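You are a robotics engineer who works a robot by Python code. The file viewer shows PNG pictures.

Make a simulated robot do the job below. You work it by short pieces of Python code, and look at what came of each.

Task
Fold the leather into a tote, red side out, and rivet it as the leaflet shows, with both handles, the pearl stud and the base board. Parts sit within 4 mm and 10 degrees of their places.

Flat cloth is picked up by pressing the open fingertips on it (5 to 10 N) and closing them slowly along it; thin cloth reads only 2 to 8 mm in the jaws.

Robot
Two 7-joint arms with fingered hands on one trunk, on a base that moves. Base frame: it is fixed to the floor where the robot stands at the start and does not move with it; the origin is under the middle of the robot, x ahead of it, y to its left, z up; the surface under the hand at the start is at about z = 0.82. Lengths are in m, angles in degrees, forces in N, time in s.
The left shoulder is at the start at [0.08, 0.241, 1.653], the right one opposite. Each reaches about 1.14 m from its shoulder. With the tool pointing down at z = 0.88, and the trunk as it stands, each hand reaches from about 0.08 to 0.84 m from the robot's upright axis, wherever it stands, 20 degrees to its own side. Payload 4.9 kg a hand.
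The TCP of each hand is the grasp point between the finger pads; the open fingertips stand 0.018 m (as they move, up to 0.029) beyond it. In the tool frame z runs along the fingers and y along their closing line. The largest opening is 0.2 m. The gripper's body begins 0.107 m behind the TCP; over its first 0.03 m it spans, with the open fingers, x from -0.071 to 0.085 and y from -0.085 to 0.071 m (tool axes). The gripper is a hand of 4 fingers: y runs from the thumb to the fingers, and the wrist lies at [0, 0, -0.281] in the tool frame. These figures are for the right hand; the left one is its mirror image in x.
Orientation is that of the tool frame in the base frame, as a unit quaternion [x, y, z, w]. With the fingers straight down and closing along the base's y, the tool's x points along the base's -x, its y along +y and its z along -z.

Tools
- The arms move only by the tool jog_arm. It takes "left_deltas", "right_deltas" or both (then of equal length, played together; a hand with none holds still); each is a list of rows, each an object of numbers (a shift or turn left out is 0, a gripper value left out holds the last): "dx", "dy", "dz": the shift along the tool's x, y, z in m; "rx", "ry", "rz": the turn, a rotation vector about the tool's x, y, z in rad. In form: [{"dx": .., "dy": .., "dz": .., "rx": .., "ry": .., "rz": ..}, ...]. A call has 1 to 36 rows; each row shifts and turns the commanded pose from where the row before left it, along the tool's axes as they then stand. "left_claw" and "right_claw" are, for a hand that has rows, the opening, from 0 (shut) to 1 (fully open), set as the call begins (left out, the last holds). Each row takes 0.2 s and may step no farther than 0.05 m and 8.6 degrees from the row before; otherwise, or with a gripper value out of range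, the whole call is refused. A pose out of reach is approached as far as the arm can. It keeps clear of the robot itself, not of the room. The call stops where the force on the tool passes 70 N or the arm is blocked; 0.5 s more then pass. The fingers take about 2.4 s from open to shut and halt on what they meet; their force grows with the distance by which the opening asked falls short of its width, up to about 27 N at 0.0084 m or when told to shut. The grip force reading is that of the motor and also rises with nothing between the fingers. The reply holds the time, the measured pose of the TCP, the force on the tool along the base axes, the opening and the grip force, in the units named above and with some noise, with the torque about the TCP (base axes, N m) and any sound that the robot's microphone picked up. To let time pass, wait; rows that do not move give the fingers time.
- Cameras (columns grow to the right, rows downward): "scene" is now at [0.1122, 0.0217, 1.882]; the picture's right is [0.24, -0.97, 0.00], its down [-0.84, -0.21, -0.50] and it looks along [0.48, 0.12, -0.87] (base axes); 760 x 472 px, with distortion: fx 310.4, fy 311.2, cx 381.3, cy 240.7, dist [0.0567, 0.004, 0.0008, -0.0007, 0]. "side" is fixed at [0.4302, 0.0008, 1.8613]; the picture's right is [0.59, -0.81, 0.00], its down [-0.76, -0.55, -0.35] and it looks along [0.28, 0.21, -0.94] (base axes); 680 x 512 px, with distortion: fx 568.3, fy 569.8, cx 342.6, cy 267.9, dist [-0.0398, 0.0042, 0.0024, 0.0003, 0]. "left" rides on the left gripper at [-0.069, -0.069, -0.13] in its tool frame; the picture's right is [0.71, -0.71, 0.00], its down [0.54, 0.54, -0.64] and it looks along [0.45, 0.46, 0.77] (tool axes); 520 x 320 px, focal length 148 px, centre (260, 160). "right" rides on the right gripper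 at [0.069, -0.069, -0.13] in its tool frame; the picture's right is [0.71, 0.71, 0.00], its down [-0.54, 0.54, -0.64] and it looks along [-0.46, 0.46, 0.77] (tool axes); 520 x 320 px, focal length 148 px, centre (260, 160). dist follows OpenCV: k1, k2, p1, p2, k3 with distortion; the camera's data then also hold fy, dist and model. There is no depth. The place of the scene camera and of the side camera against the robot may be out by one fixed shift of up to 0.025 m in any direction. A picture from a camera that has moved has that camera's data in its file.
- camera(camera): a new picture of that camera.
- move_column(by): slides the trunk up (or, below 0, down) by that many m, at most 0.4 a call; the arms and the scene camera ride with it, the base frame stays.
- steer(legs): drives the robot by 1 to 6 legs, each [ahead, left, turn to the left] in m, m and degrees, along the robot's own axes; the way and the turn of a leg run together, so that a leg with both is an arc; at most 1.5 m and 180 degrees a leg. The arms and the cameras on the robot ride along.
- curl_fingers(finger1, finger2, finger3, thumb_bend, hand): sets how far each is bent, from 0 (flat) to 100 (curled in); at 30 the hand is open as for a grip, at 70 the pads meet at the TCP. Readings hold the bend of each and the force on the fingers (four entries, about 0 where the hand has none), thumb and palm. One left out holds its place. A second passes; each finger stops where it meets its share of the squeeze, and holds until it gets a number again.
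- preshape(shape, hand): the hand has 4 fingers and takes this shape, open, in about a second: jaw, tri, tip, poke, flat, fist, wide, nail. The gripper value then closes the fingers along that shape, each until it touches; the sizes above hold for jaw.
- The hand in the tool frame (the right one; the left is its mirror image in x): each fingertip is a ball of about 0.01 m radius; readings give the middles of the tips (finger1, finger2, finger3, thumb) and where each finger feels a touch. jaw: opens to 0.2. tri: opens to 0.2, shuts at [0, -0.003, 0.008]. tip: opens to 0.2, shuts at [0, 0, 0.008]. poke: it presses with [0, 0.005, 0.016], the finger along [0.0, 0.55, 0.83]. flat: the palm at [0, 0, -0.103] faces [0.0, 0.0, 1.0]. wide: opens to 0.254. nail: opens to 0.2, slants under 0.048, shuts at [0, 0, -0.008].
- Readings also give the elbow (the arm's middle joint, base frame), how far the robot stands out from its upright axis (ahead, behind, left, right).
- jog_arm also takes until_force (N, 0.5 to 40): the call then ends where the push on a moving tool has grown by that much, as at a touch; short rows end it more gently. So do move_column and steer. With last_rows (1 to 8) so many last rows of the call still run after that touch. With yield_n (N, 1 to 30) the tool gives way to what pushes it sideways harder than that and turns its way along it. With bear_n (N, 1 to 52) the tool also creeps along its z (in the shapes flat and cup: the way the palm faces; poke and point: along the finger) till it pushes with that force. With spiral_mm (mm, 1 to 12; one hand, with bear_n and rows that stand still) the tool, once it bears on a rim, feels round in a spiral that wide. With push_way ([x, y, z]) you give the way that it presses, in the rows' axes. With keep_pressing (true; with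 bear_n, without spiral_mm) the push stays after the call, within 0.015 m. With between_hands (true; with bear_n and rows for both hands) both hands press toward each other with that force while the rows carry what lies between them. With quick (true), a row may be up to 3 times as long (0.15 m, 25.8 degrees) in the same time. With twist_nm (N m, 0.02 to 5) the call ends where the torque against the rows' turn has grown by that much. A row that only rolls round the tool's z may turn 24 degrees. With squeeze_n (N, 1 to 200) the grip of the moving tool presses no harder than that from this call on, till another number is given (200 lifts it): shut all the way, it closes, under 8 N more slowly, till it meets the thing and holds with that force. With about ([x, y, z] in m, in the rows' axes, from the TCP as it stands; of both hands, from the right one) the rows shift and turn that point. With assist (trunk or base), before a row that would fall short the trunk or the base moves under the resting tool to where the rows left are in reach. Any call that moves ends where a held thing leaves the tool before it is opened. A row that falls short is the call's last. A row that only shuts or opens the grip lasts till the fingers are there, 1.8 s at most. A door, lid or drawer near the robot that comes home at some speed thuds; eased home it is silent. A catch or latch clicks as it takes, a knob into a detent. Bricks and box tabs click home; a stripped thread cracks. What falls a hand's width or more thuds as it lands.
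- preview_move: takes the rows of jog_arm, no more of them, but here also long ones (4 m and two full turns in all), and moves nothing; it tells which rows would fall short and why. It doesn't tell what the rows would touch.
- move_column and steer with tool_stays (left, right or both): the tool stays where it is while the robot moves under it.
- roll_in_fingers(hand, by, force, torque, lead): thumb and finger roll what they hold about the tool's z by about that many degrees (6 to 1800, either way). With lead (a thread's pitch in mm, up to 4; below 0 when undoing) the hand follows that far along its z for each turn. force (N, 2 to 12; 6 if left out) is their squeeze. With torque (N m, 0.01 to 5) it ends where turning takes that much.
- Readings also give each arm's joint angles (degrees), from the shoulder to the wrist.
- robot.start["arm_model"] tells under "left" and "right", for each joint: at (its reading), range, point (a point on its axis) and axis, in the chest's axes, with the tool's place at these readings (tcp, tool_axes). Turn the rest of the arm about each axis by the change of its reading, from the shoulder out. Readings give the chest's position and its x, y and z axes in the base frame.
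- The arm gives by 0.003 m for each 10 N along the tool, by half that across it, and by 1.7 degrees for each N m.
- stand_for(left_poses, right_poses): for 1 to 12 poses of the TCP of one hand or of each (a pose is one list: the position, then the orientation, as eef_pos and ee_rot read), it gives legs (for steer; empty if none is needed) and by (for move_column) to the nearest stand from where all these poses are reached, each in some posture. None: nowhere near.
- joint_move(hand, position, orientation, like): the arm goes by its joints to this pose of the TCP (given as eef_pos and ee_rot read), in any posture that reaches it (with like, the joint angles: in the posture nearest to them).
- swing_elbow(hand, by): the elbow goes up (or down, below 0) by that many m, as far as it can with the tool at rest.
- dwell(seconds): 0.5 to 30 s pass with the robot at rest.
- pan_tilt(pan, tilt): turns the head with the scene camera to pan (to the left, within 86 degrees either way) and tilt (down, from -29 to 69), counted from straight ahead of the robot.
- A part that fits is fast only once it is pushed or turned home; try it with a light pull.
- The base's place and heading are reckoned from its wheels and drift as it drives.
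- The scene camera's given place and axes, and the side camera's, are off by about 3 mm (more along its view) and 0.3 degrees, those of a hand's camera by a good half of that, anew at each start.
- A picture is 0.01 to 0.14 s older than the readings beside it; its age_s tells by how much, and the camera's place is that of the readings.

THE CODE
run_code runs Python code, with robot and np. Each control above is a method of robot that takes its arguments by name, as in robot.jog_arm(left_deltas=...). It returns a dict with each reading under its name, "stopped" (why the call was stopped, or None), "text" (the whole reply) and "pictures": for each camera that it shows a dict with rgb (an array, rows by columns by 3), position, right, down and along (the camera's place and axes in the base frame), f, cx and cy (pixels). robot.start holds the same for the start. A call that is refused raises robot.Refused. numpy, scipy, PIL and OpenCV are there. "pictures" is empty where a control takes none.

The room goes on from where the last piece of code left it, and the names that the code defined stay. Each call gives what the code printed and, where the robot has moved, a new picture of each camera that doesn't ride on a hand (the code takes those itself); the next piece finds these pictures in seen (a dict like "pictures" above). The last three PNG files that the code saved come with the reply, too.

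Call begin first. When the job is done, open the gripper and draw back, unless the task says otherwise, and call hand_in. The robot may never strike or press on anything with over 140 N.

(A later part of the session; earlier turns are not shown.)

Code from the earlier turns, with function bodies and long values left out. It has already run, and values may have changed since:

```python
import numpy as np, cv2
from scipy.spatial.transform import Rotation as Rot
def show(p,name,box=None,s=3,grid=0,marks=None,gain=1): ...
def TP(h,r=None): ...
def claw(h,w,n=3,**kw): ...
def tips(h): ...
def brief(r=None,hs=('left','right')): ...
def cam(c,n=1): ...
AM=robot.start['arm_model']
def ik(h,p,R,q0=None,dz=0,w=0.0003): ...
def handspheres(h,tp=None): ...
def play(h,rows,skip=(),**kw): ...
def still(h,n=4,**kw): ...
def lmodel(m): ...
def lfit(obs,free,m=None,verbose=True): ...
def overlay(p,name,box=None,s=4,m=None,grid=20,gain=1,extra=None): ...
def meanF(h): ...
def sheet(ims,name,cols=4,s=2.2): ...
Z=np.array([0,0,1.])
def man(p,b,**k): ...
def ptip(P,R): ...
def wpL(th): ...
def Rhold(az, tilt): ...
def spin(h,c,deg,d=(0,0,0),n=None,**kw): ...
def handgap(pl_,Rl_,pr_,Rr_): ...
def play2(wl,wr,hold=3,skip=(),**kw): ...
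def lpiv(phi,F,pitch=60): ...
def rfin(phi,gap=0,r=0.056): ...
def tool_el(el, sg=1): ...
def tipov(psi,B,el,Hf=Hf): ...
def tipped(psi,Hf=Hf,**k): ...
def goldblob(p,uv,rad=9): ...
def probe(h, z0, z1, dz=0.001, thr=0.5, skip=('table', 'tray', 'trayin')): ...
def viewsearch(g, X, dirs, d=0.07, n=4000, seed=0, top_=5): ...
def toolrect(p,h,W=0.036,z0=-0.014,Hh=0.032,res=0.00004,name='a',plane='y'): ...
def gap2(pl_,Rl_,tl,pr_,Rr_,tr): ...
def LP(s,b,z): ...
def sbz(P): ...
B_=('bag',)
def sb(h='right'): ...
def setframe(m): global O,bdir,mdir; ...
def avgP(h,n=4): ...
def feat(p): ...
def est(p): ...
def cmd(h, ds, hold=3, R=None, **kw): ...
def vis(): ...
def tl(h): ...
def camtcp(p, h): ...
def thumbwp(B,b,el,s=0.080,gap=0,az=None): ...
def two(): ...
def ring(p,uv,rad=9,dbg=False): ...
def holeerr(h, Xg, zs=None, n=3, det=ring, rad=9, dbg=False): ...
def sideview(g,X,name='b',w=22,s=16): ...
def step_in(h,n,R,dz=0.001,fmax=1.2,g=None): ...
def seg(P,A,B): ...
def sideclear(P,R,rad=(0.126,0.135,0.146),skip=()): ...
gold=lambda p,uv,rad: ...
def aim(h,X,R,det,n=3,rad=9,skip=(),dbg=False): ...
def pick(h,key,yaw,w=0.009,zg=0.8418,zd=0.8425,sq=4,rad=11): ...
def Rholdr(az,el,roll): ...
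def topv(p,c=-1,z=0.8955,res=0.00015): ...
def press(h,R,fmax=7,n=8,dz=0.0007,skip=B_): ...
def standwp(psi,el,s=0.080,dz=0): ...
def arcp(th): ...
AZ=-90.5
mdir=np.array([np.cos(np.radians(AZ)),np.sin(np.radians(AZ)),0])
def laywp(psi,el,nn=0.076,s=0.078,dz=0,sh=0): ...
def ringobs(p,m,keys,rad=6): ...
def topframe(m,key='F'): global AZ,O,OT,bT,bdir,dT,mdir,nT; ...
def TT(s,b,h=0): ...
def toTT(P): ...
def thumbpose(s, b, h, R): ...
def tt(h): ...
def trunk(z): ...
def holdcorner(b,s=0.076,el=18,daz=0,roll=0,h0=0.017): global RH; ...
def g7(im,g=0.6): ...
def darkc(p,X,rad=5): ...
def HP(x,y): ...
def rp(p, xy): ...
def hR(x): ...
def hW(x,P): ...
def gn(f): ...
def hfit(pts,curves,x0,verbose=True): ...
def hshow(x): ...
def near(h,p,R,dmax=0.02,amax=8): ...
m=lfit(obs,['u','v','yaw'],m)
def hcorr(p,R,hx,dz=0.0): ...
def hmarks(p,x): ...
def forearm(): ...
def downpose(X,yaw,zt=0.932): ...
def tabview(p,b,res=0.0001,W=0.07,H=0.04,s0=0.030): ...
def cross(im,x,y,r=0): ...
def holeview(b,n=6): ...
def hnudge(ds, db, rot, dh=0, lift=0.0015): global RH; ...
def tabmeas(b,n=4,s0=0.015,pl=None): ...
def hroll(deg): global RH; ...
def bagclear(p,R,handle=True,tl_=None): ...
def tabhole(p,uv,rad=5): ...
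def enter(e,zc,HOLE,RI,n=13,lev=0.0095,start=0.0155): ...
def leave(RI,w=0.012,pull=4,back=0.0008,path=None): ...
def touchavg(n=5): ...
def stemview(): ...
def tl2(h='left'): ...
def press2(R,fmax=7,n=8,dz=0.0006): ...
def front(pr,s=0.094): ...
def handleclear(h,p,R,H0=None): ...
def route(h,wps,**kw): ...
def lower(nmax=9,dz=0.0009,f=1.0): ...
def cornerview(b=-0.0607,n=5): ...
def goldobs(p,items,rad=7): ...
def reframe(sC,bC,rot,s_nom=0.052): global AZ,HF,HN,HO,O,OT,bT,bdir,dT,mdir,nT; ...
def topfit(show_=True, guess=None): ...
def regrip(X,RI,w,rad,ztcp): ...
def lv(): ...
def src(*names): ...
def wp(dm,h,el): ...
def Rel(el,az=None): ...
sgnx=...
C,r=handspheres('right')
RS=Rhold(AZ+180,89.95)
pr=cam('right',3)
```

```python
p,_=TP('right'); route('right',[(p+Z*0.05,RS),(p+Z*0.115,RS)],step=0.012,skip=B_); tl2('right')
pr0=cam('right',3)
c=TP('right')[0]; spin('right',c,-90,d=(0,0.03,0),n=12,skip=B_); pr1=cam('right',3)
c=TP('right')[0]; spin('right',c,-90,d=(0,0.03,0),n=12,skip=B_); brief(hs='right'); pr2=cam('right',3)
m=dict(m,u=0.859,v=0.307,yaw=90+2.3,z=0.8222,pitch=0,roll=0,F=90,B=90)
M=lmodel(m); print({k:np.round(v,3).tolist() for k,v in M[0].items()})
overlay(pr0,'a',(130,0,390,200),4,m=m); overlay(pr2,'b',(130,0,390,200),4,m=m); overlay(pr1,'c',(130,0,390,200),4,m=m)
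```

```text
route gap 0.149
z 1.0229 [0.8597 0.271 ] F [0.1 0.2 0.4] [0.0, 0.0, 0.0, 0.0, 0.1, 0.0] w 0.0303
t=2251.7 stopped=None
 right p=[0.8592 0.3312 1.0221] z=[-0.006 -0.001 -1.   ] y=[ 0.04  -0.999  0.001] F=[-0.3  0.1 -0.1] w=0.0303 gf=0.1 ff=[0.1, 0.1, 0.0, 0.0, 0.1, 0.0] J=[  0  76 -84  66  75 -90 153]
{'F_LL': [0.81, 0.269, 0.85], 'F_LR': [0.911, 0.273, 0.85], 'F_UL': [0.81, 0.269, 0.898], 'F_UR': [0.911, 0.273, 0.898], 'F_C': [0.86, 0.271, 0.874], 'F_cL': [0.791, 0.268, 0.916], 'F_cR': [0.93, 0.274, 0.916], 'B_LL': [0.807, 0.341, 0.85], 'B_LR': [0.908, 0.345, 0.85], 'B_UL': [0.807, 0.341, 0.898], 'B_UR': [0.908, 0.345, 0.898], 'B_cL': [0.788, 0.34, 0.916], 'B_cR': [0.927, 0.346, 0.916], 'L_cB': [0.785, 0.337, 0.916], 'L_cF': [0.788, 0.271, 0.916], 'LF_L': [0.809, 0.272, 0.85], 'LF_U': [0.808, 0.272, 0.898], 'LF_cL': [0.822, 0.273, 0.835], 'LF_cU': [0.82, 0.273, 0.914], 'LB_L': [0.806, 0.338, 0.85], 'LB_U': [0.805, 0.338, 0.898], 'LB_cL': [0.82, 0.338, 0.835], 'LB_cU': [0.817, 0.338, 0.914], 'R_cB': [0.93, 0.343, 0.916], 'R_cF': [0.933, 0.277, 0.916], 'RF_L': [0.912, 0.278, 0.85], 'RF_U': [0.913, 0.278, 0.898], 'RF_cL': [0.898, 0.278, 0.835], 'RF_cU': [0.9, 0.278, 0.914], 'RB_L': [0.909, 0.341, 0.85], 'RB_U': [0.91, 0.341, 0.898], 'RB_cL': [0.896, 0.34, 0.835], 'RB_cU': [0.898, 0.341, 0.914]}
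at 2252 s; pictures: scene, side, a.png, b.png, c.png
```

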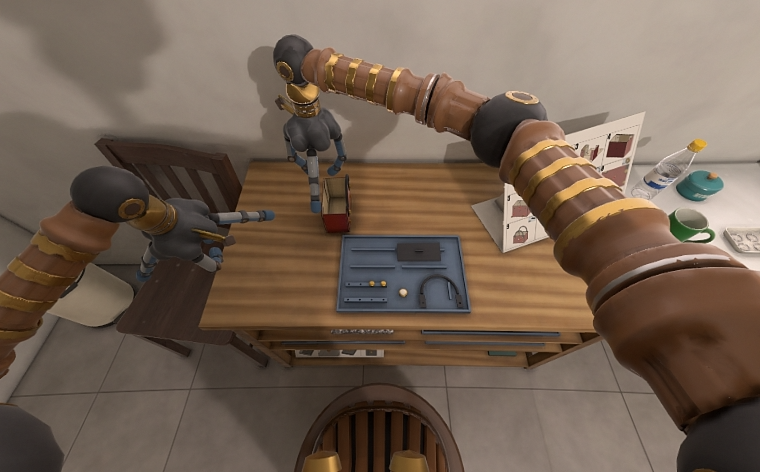

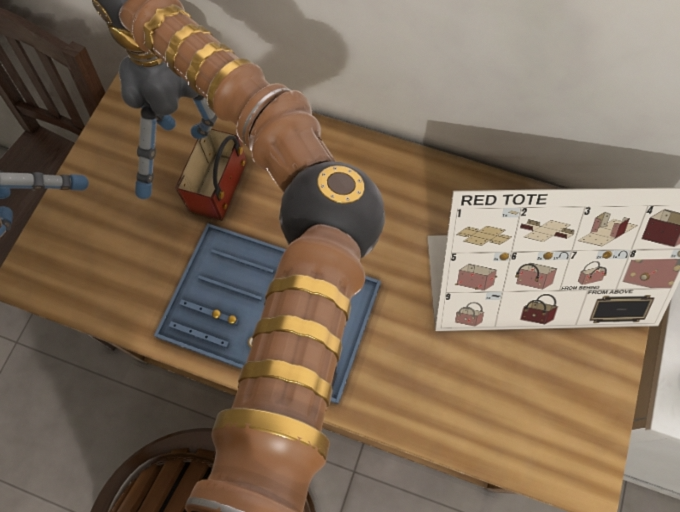

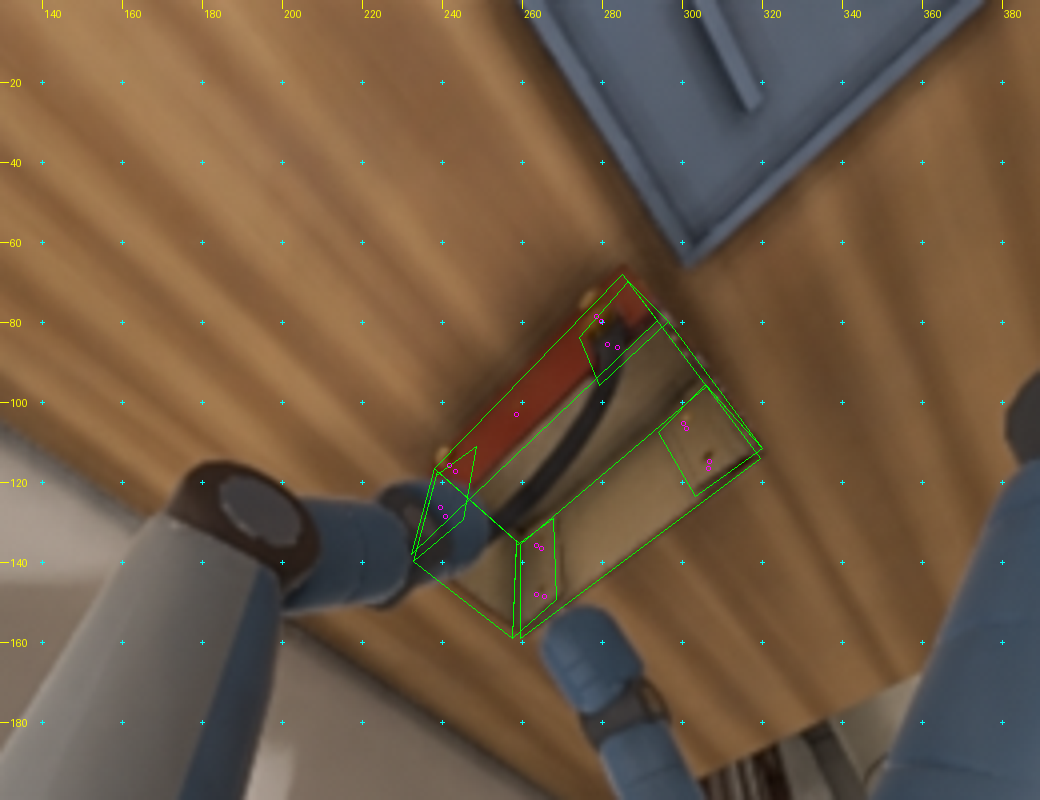

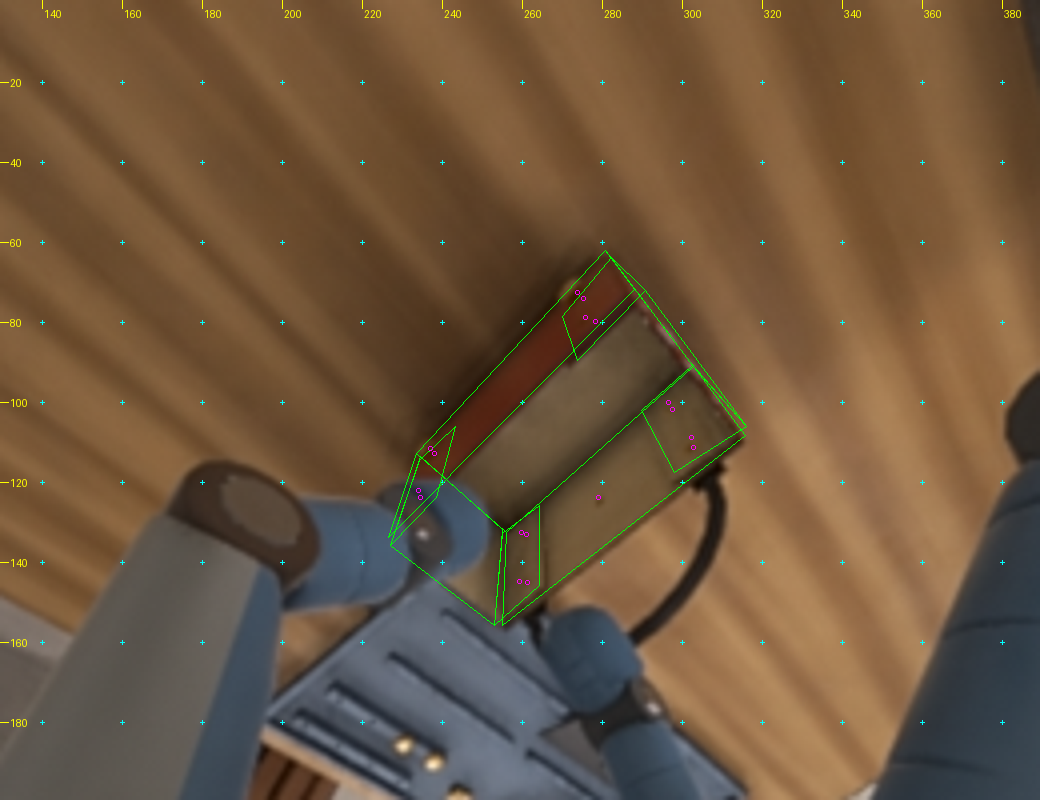

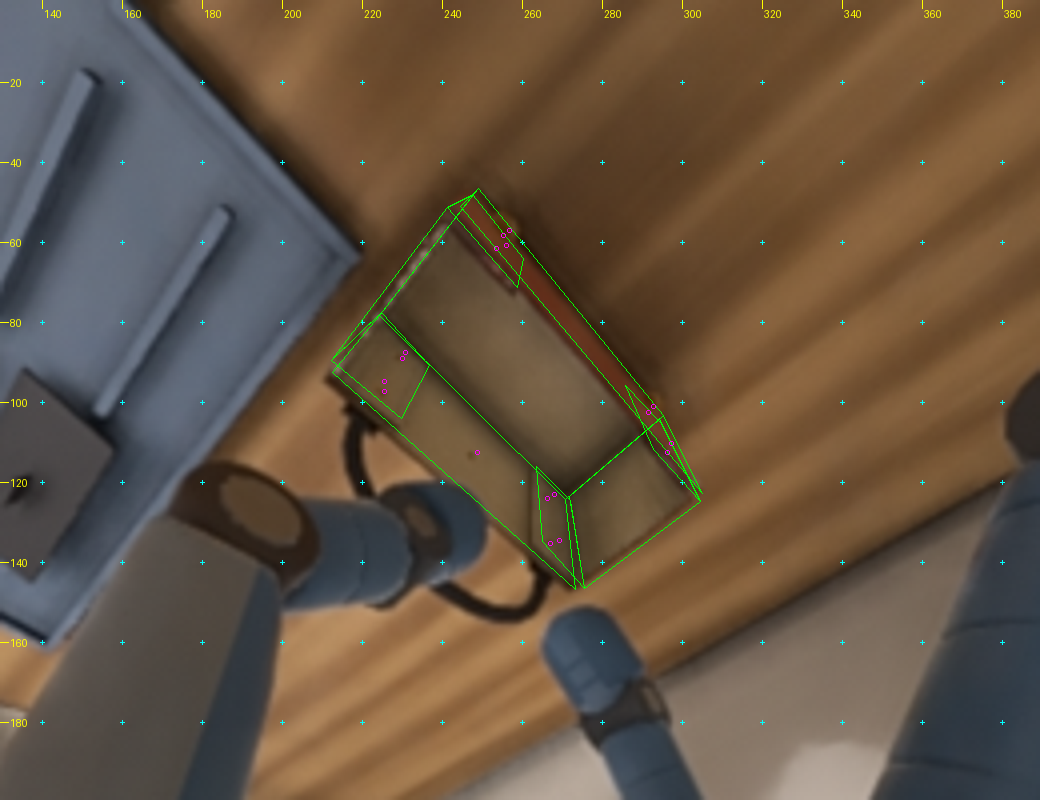

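```python
m['v']=0.305; m['u']=0.8585
O=np.array([0.860,0.269,0.8222]); print(mdir,AZ)
def laywp2(psi,el,nn=0.0725,s=0.080,dz=0,sh=0):
    f=np.radians(psi); d=mdir*np.cos(f)+Z*np.sin(f); n=Z*np.cos(f)-mdir*np.sin(f); R=Rel(el)
    return ptip(O+nn*n+s*d+Z*dz-mdir*sh,R),R
route('right',[laywp2(90,103,s=0.175,nn=0.080),laywp2(90,103,s=0.125,nn=0.073)],step=0.012,skip=B_); brief(hs='right')
pr0=cam('right',3)
route('right',[laywp2(90,103,s=0.080)],step=0.008,skip=B_); tl2('right'); print(np.round(tips('right'),4))
pr=cam('right',3); overlay(pr0,'a',(130,20,390,220),4,m=m); overlay(pr,'b',(130,20,390,260),4,m=m)
```

```text
[ 0.0409 -0.9992 -0.    ] -87.65705138220514
route gap 0.064
t=2253.8 stopped=None
 right p=[0.8563 0.3446 0.9557] z=[ 0.012 -0.228 -0.974] y=[ 0.043 -0.973  0.228] F=[ 0.4 -0.3 -0.3] w=0.0303 gf=0.1 ff=[0.0, 0.1, 0.0, 0.1, 0.0, 0.0] J=[-12  75 -89  49  72 -92 150]
route gap 0.077
z 0.9089 [0.8587 0.342 ] F [ 0.2 -0.1 -0.2] [0.0, 0.0, 0.1, 0.0, 0.0, 0.0] w 0.0303
[[1.004  0.3501 0.921 ]
 [0.8599 0.3163 0.9064]
 [0.7125 0.3386 0.9221]
 [0.858  0.3649 0.8954]]
at 2256 s; pictures: scene, side, a.png, b.png
```

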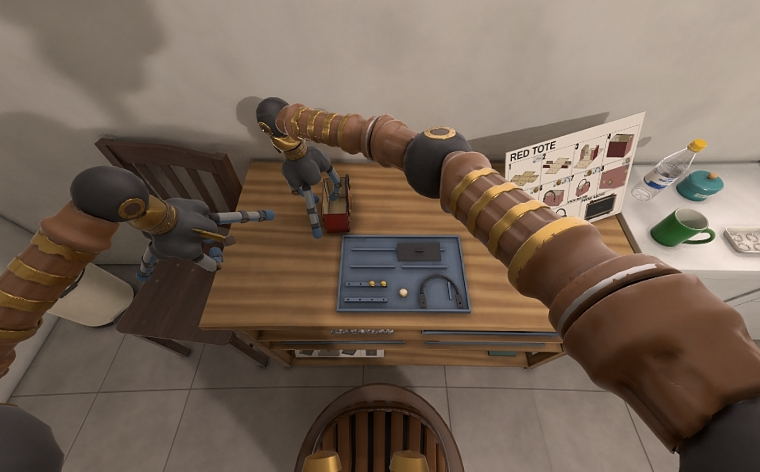

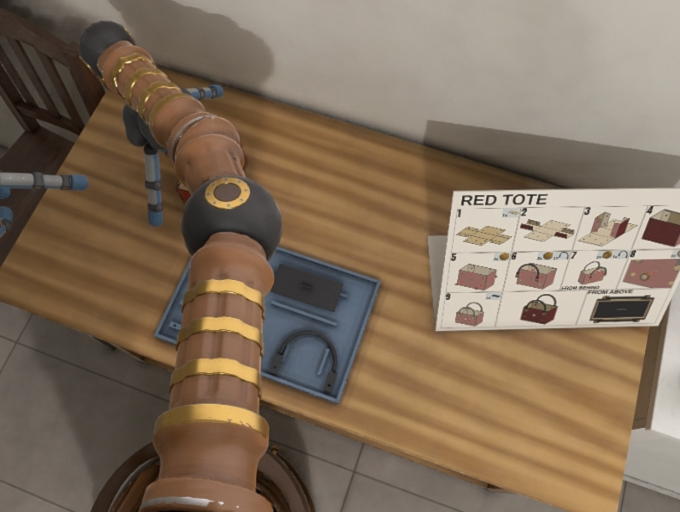

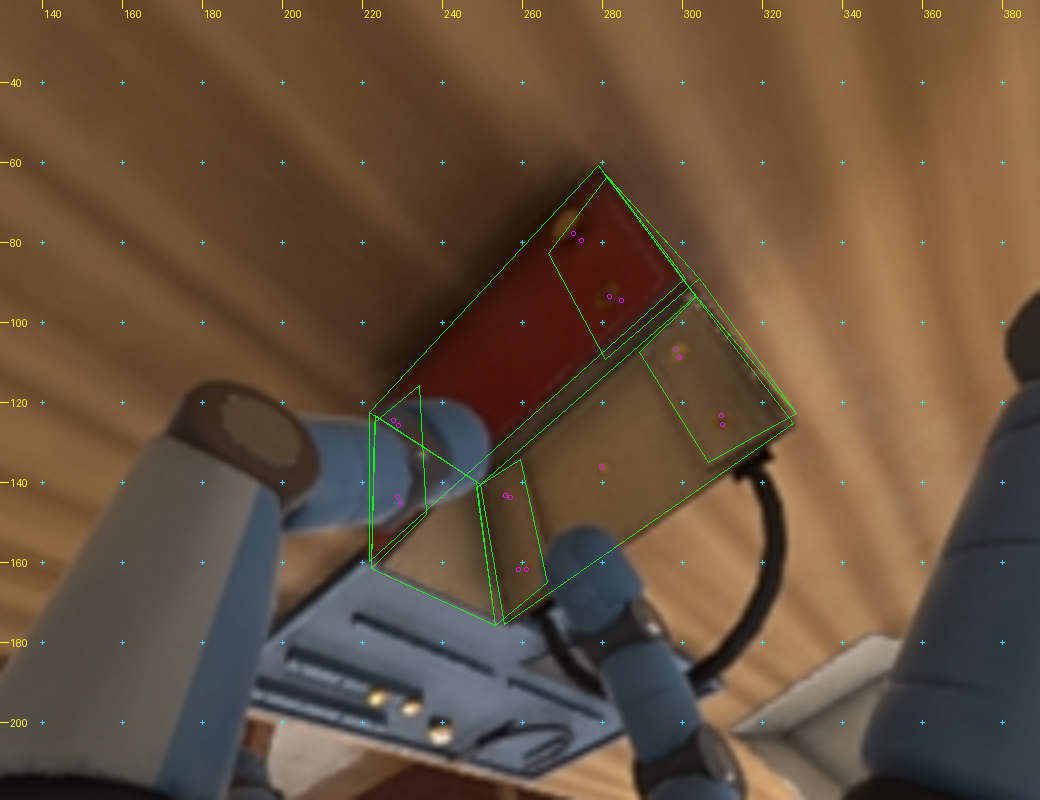

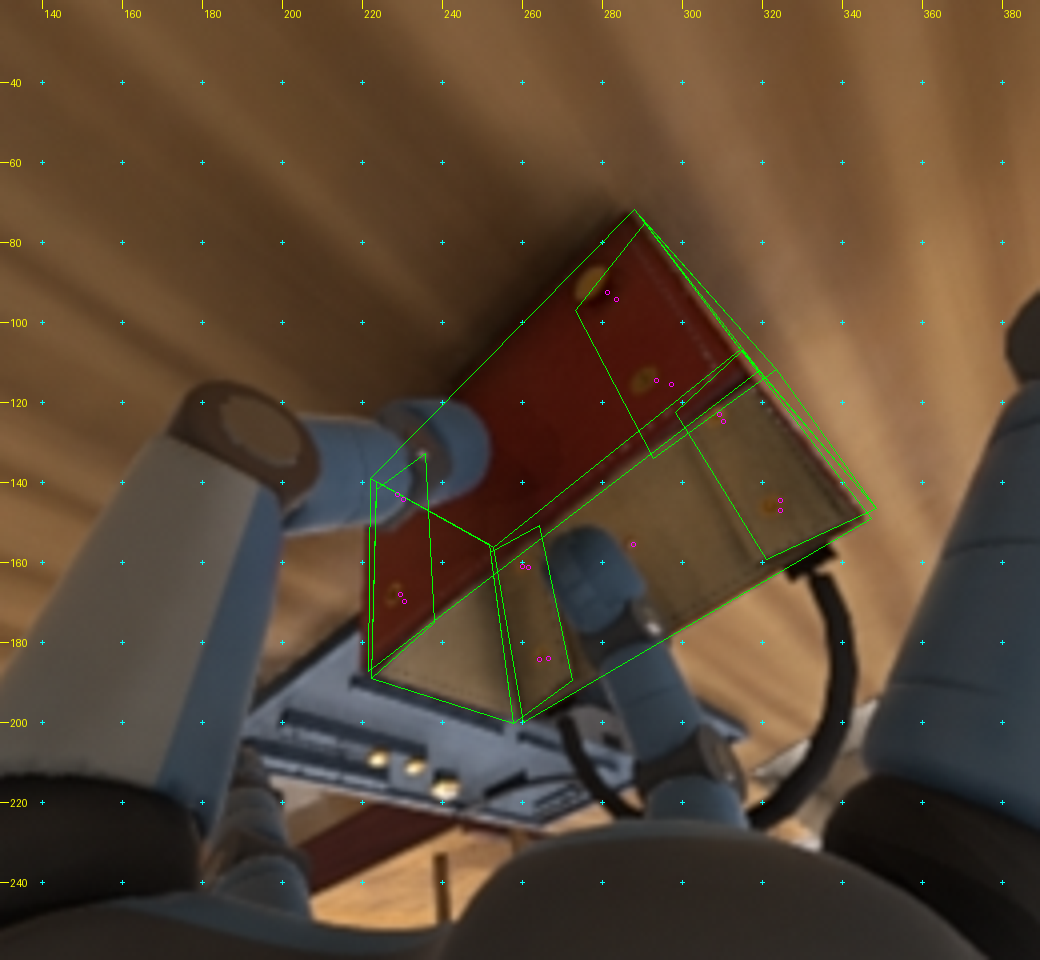

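```python
cmd('right',[(-0.002,0.0005,0.001)],skip=B_)
claw('right',0,n=10,squeeze_n=6,skip=B_); tl('right')
route('right',[laywp2(a,a+14+(90-a)*0.05,dz=0.0007) for a in (84,78,72,66,60,54,48)],step=0.005,ang=3,skip=B_); still('right',4,skip=B_); tl('right'); ims=[cam('right',2)['rgb'][40:260,130:390]]
route('right',[laywp2(a,a+14+(90-a)*0.05,dz=0.0007) for a in (42,36,30,24,18)],step=0.005,ang=3,skip=B_); still('right',4,skip=B_); tl('right'); ims.append(cam('right',2)['rgb'][40:260,130:390])
sheet(ims,'a',cols=2,s=2.5); print(forearm())
```

```text
z 0.9096 [0.8571 0.3436] F [0.1 0.2 0.1] ff 5.0 5.3 w 0.0 touch [0.0003, 0.0012, 0.0062] [-0.0003, -0.0019, 0.0089]
route gap 0.098
z 0.9393 [0.8581 0.266 ] F [ 0.1 -0.2 -1.3] ff 5.8 5.2 w 0.0 touch [-0.0001, 0.0021, 0.0059] [-0.0001, -0.0017, 0.0082]
route gap 0.181
z 0.9236 [0.8638 0.2058] F [-0.5 -2.6  5.6] ff 5.5 9.7 w 0.0 touch [0.0003, 0.0009, 0.0065] [-0.0001, -0.0019, 0.0085]
(array([ 0.505, -0.224,  1.115]), array([ 0.872, -0.024,  1.085]), 0.106)
at 2270 s; pictures: scene, side, a.png
```

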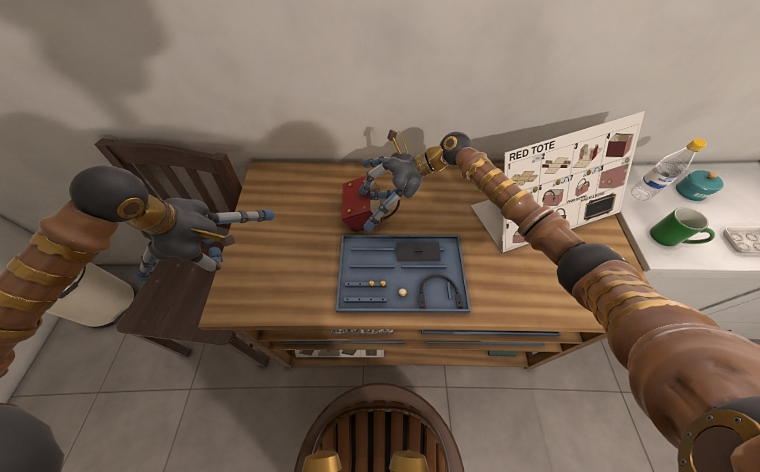

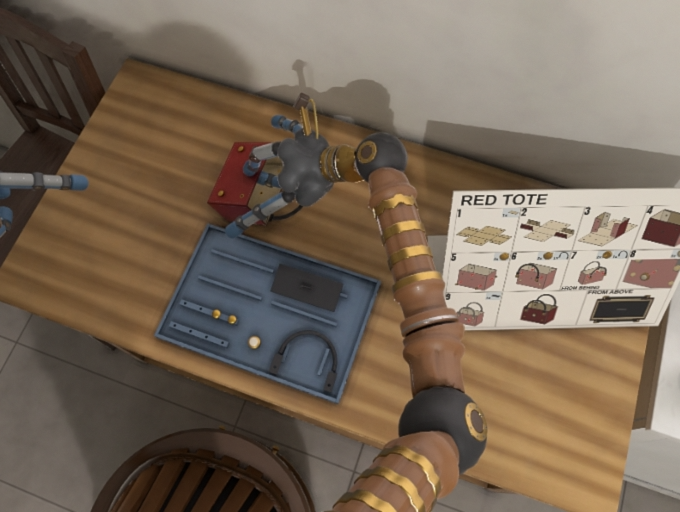

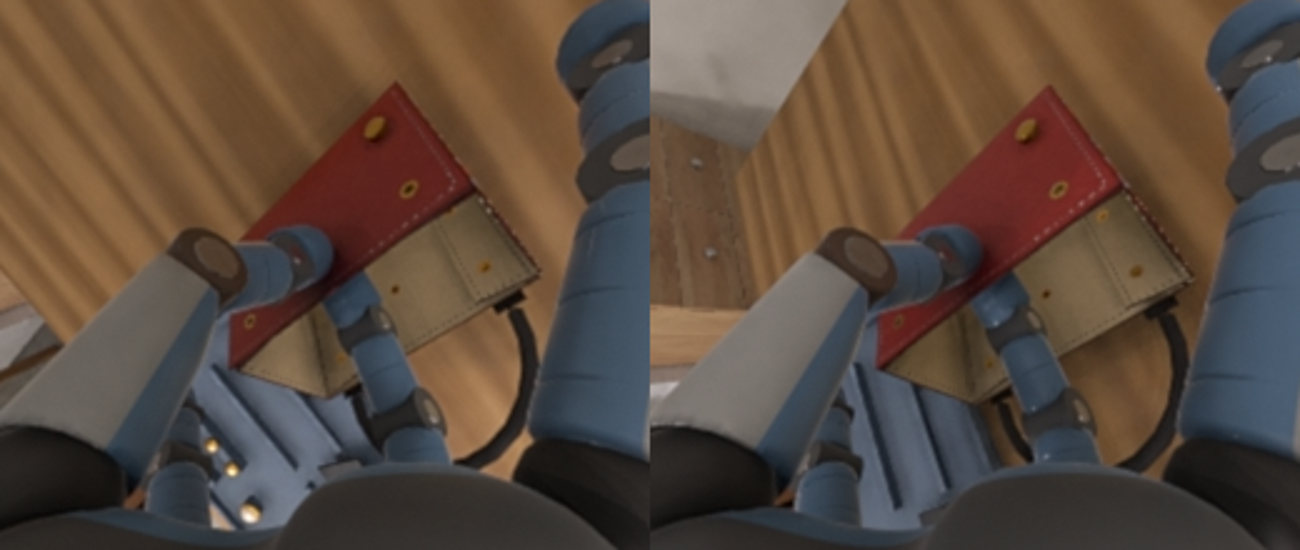

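```python
cmd('right',[(0,-0.001,0.002)],hold=5,skip=B_); tl('right')
pr=cam('right',3); b=(130,40,390,260); show(pr,'a',b,4)
for el in (0,):
    M=lmodel(dict(m,pitch=70,z=0.86)); print({k:np.round(M[0][k],3).tolist() for k in ('B_LL','B_UL','B_UR','F_LL','F_UL')})
```

```text
z 0.9234 [0.8632 0.2061] F [-0.7 -1.3  2.7] ff 5.0 6.9 w 0.0 touch [0.0002, 0.0004, 0.0071] [-0.0001, -0.0014, 0.0081]
{'B_LL': [0.806, 0.341, 0.836], 'B_UL': [0.804, 0.386, 0.852], 'B_UR': [0.906, 0.39, 0.852], 'F_LL': [0.807, 0.317, 0.903], 'F_UL': [0.805, 0.362, 0.92]}
at 2271 s; pictures: scene, side, a.png
```

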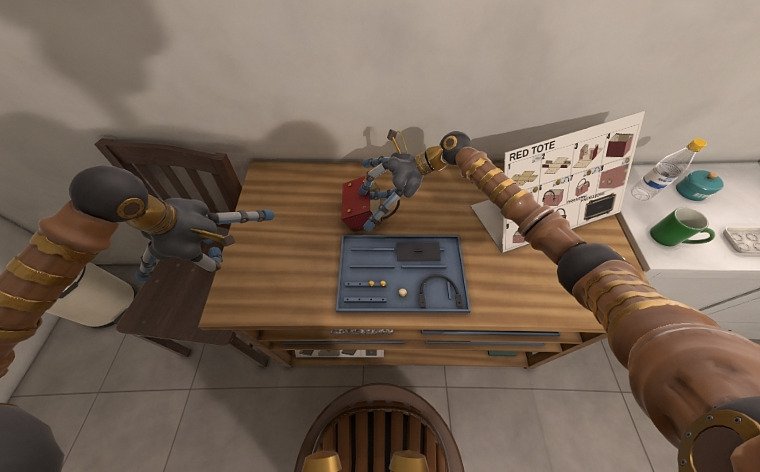

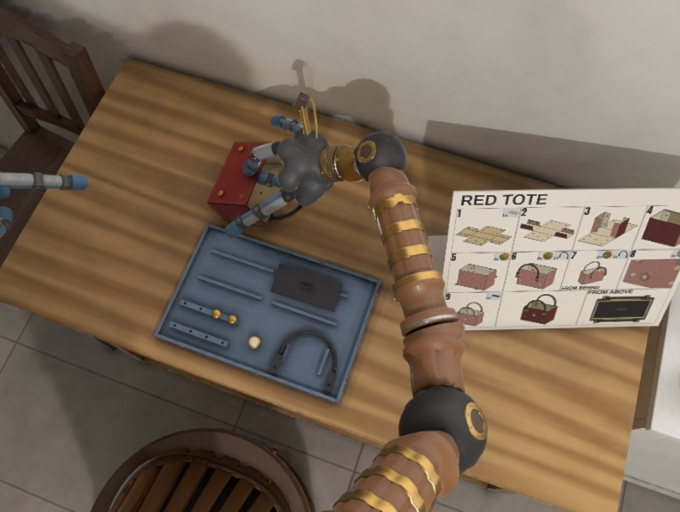

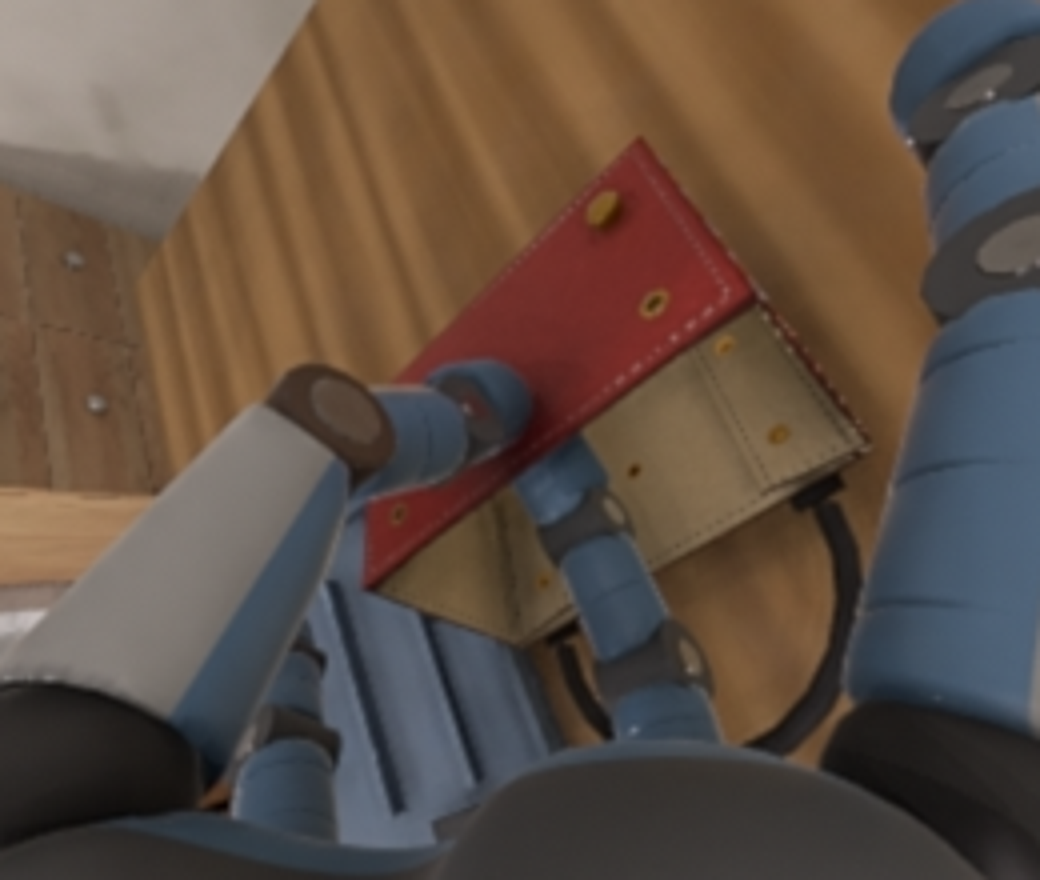

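```python
obs=man(pr,(b,4),B_UR=(654,303),B_UL=(399,514),B_cR=(755,297),B_cL=(365,588),F_C=(634,470),F_cR=(870,450),F_cL=(525,645))
m.update(pitch=-68,z=0.856,v=0.28)
mm=lfit(obs,['u','v','z','yaw','pitch','roll'],m); print(mm)
M=lmodel(mm if isinstance(mm,dict) else m); print({k:np.round(M[0][k],4).tolist() for k in ('B_LL','B_LR','B_UL','B_UR','F_LL','F_LR','F_UL','F_UR')})
```

```text
{'u': 0.8625, 'v': 0.2676, 'z': 0.8539, 'yaw': 92.4, 'pitch': -65.9, 'roll': -1.5} err [1.3 0.4 0.4 0.4 0.4 0.6 1.4]
{'u': 0.8624838005655717, 'v': 0.2676180228659178, 'yaw': 92.41612686149826, 'F': 90, 'B': 90, 'L': 88.2957992051736, 'R': 88.43252264092965, 'LF': 90.92648922538154, 'LB': 90, 'RF': 94.76487142791412, 'RB': 91.91833288399971, 'z': 0.8539120195157974, 'roll': -1.491297001785268, 'pitch': -65.94488223950943}
{'B_LL': [0.8115, 0.256, 0.8976], 'B_LR': [0.9129, 0.2578, 0.8987], 'B_UL': [0.8121, 0.2122, 0.9171], 'B_UR': [0.9135, 0.2141, 0.9182], 'F_LL': [0.8128, 0.2266, 0.8318], 'F_LR': [0.9141, 0.2285, 0.8329], 'F_UL': [0.8134, 0.1829, 0.8513], 'F_UR': [0.9147, 0.1848, 0.8524]}
at 2271 s; pictures: none, as the robot has not moved
```

```python
m.update(mm)
RH=Rel(35.6)
def rotstep(d,de):
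    global RH
    ax=np.cross(mdir,Z)  # turning about it by +a raises the elevation
    Q=Rot.from_rotvec(ax*np.radians(de)); R2=Q*RH; dd=np.array(d)+RH.apply([0,0,0.008])-R2.apply([0,0,0.008]); e=RH.inv().apply(dd); rv=RH.inv().apply(ax*np.radians(de))
    play('right',[dict(dx=float(e[0]),dy=float(e[1]),dz=float(e[2]),rx=float(rv[0]),ry=float(rv[1]),rz=float(rv[2]))]+[dict(dx=0)]*4,skip=B_); RH=R2
print(((Rot.from_rotvec(np.cross(mdir,Z)*np.radians(-5))*RH)*Rel(30.6).inv()).magnitude())
assert ((Rot.from_rotvec(np.cross(mdir,Z)*np.radians(-5))*RH)*Rel(30.6).inv()).magnitude()<0.01
F=2.7
for i in range(11):
    rotstep(mdir*0.003-Z*(0.0 if F>1.5 else 0.0012 if F>0.3 else 0.0022),-0.7); F=meanF('right')[2]; tl('right')
print(forearm())
pr=cam('right',3); show(pr,'a',b,4)
```

```text
3.3330631990707643e-16
z 0.9231 [0.8636 0.2047] F [-0.7 -0.6  0.7] ff 5.1 5.5 w 0.0 touch [0.0001, 0.0009, 0.0067] [0.0011, -0.0015, 0.0093]
z 0.9212 [0.8634 0.2006] F [-0.7 -0.4  0.4] ff 5.2 5.6 w 0.0 touch [-0.0002, 0.0013, 0.0071] [0.0001, -0.0021, 0.0092]
z 0.9192 [0.8635 0.1972] F [-0.1 -0.4  0.3] ff 5.1 5.5 w 0.0 touch [0.0006, 0.001, 0.0063] [-0.0004, -0.0013, 0.0088]
z 0.9173 [0.8642 0.1945] F [ 0.  -0.5  0.8] ff 5.6 6.1 w 0.0 touch [-0.0015, 0.0013, 0.0058] [0.0003, -0.0004, 0.009]
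z 0.9159 [0.8644 0.1914] F [-0.2 -0.7  0.7] ff 5.6 6.2 w 0.0001 touch [-0.0005, 0.0024, 0.0064] [-0.0003, -0.0005, 0.0093]
z 0.9148 [0.8635 0.1885] F [-0.1 -0.   0.3] ff 5.6 5.8 w 0.0001 touch [-0.0002, 0.0016, 0.006] [0.0001, -0.0004, 0.0095]
z 0.9122 [0.8644 0.1852] F [-0.  -0.1  1.1] ff 5.6 6.7 w 0.0001 touch [-0.0002, 0.0015, 0.0059] [-0.0005, -0.0021, 0.0107]
z 0.9120 [0.8641 0.1822] F [-0.3 -0.   0.5] ff 5.8 6.4 w 0.0001 touch [-0.0001, 0.0013, 0.0056] [-0.0004, -0.0018, 0.0109]
z 0.9099 [0.8633 0.1791] F [-0.2 -0.3  1.3] ff 5.8 7.0 w 0.0001 touch [0.0002, 0.0023, 0.0051] [0.0001, -0.0026, 0.0103]
z 0.9083 [0.8644 0.1755] F [-0.1 -0.1  0.8] ff 6.0 6.8 w 0.0 touch [-0.0006, 0.0036, 0.0054] [-0.0002, -0.0024, 0.0099]
z 0.9075 [0.8653 0.1729] F [-0.  -0.3  0.6] ff 6.0 6.8 w 0.0 touch [0.0001, 0.0035, 0.0048] [0.0002, -0.0021, 0.01]
(array([ 0.486, -0.223,  1.097]), array([ 0.875, -0.076,  1.037]), 0.065)
at 2283 s; pictures: scene, side, a.png
```

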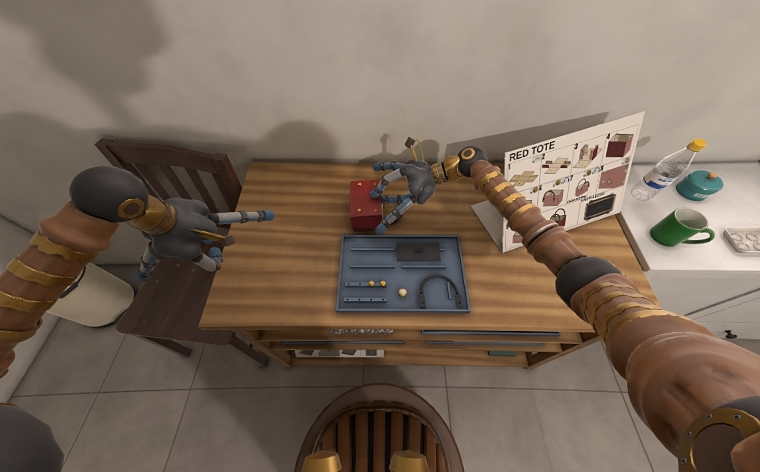

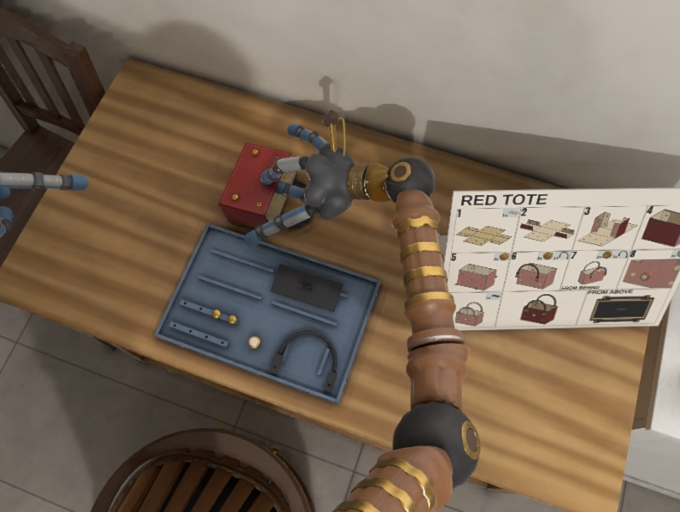

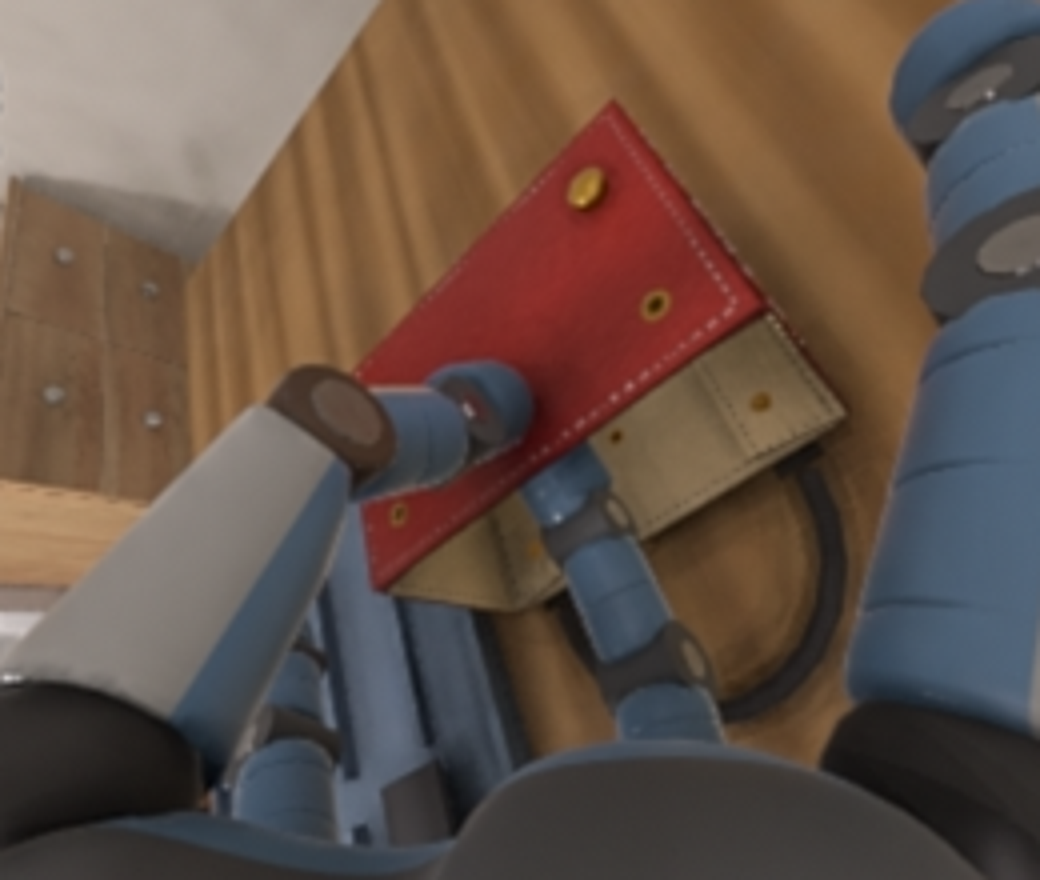

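```python
for k in range(4):
    cmd('right',[(-0.0005,0.006,0.0)]*5,R=RH,hold=4,skip=B_); tl('right')
    if np.linalg.norm(meanF('right'))>3: break
pr=cam('right',3); show(pr,'a',b,4)
```

```text
z 0.9162 [0.8638 0.1994] F [-1.8 -9.  17.7] ff 4.0 17.4 w 0.0 touch [-0.0006, -0.0022, 0.006] [0.0005, -0.0051, 0.0097]
at 2285 s; pictures: scene, side, a.png
```

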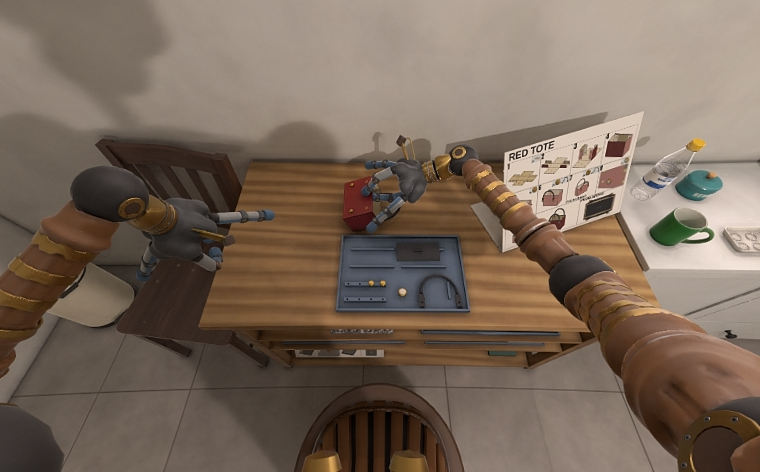

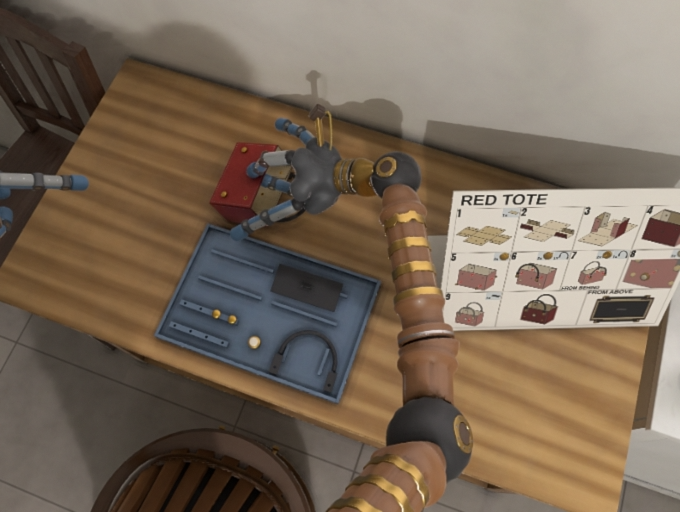

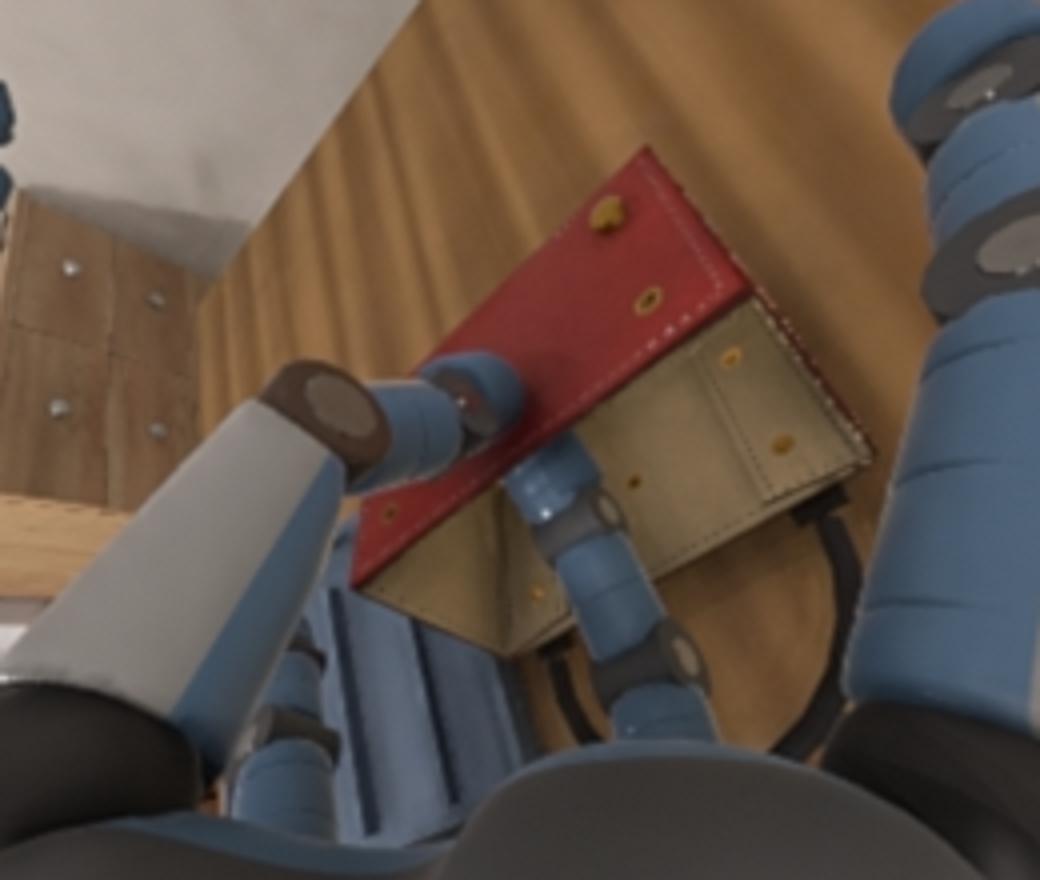

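```python
r=cmd('right',[(0.0005,-0.006,0.0)]*4+[(0.0,-0.004,0.0)],R=RH,hold=4,skip=B_); tl('right'); print([l for l in r['text'].split('\n') if 'heard' in l])
pr=cam('right',3); show(pr,'a',b,4)
```

```text
z 0.9092 [0.8632 0.1758] F [ 0.4 -0.   0.7] ff 6.3 6.5 w 0.0 touch [0.0004, 0.0011, 0.0043] [0.0005, -0.0029, 0.0113]
[]
at 2287 s; pictures: scene, side, a.png
```

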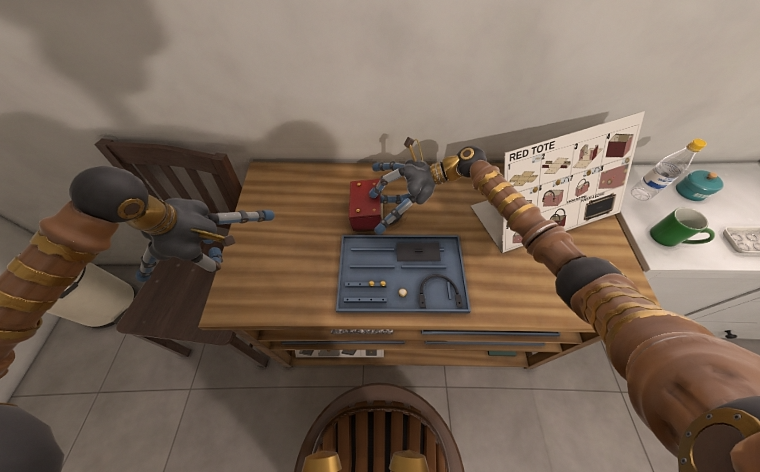

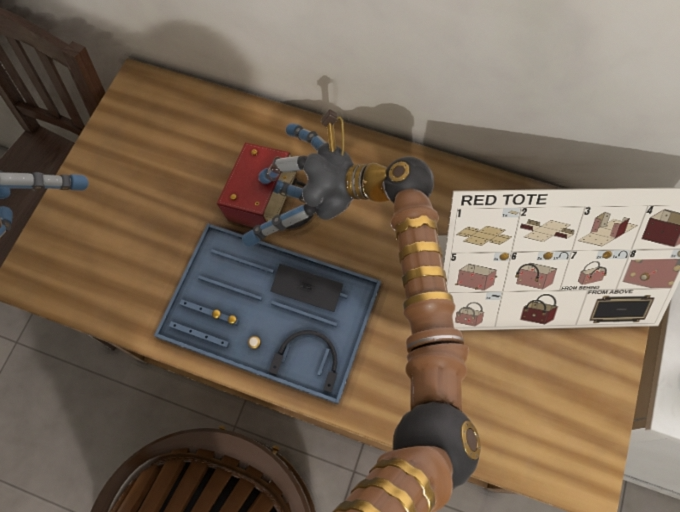

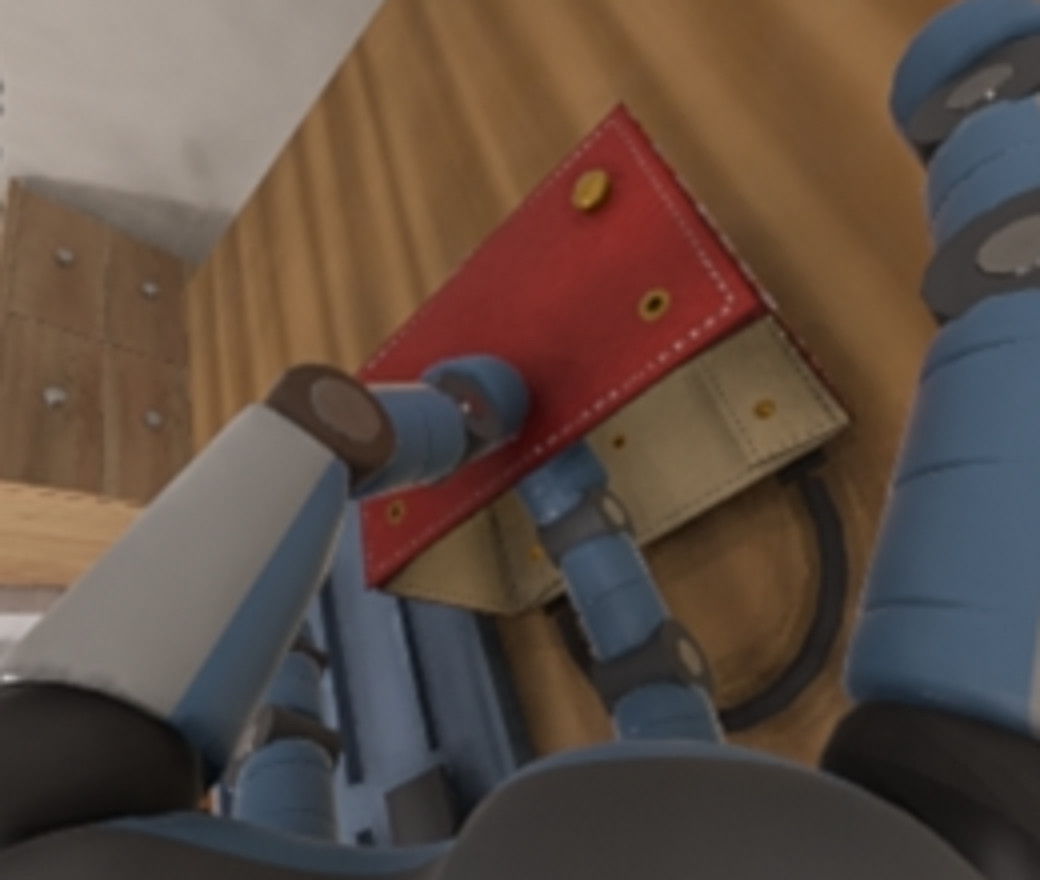

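```python
def pw(u,v,z,el): R=Rel(el); return ptip((u,v,z),R),R
route('right',[pw(0.863,0.192,0.914,36),pw(0.862,0.210,0.923,45),pw(0.861,0.232,0.930,55),pw(0.860,0.258,0.936,64),pw(0.859,0.27,0.944,66)],step=0.005,ang=3,skip=B_); still('right',4,skip=B_); tl('right')
route('right',[pw(0.852,0.392,0.944,66)],step=0.008,skip=B_); still('right',5,skip=B_); tl('right'); RH=Rel(66)
pr=cam('right',3); show(pr,'a',b,4)
```

```text
route gap 0.173
z 0.9492 [0.8599 0.266 ] F [ 0.3 -0.  -0.6] ff 5.8 5.4 w 0.0 touch [-0.0001, -0.0013, 0.006] [-0.0001, -0.0031, 0.0089]
route gap 0.070
z 0.9515 [0.8517 0.39  ] F [ 0.1 -0.1 -1. ] ff 5.8 5.4 w 0.0 touch [-0.0001, -0.0019, 0.0061] [-0.0006, -0.0023, 0.0094]
at 2298 s; pictures: scene, side, a.png
```

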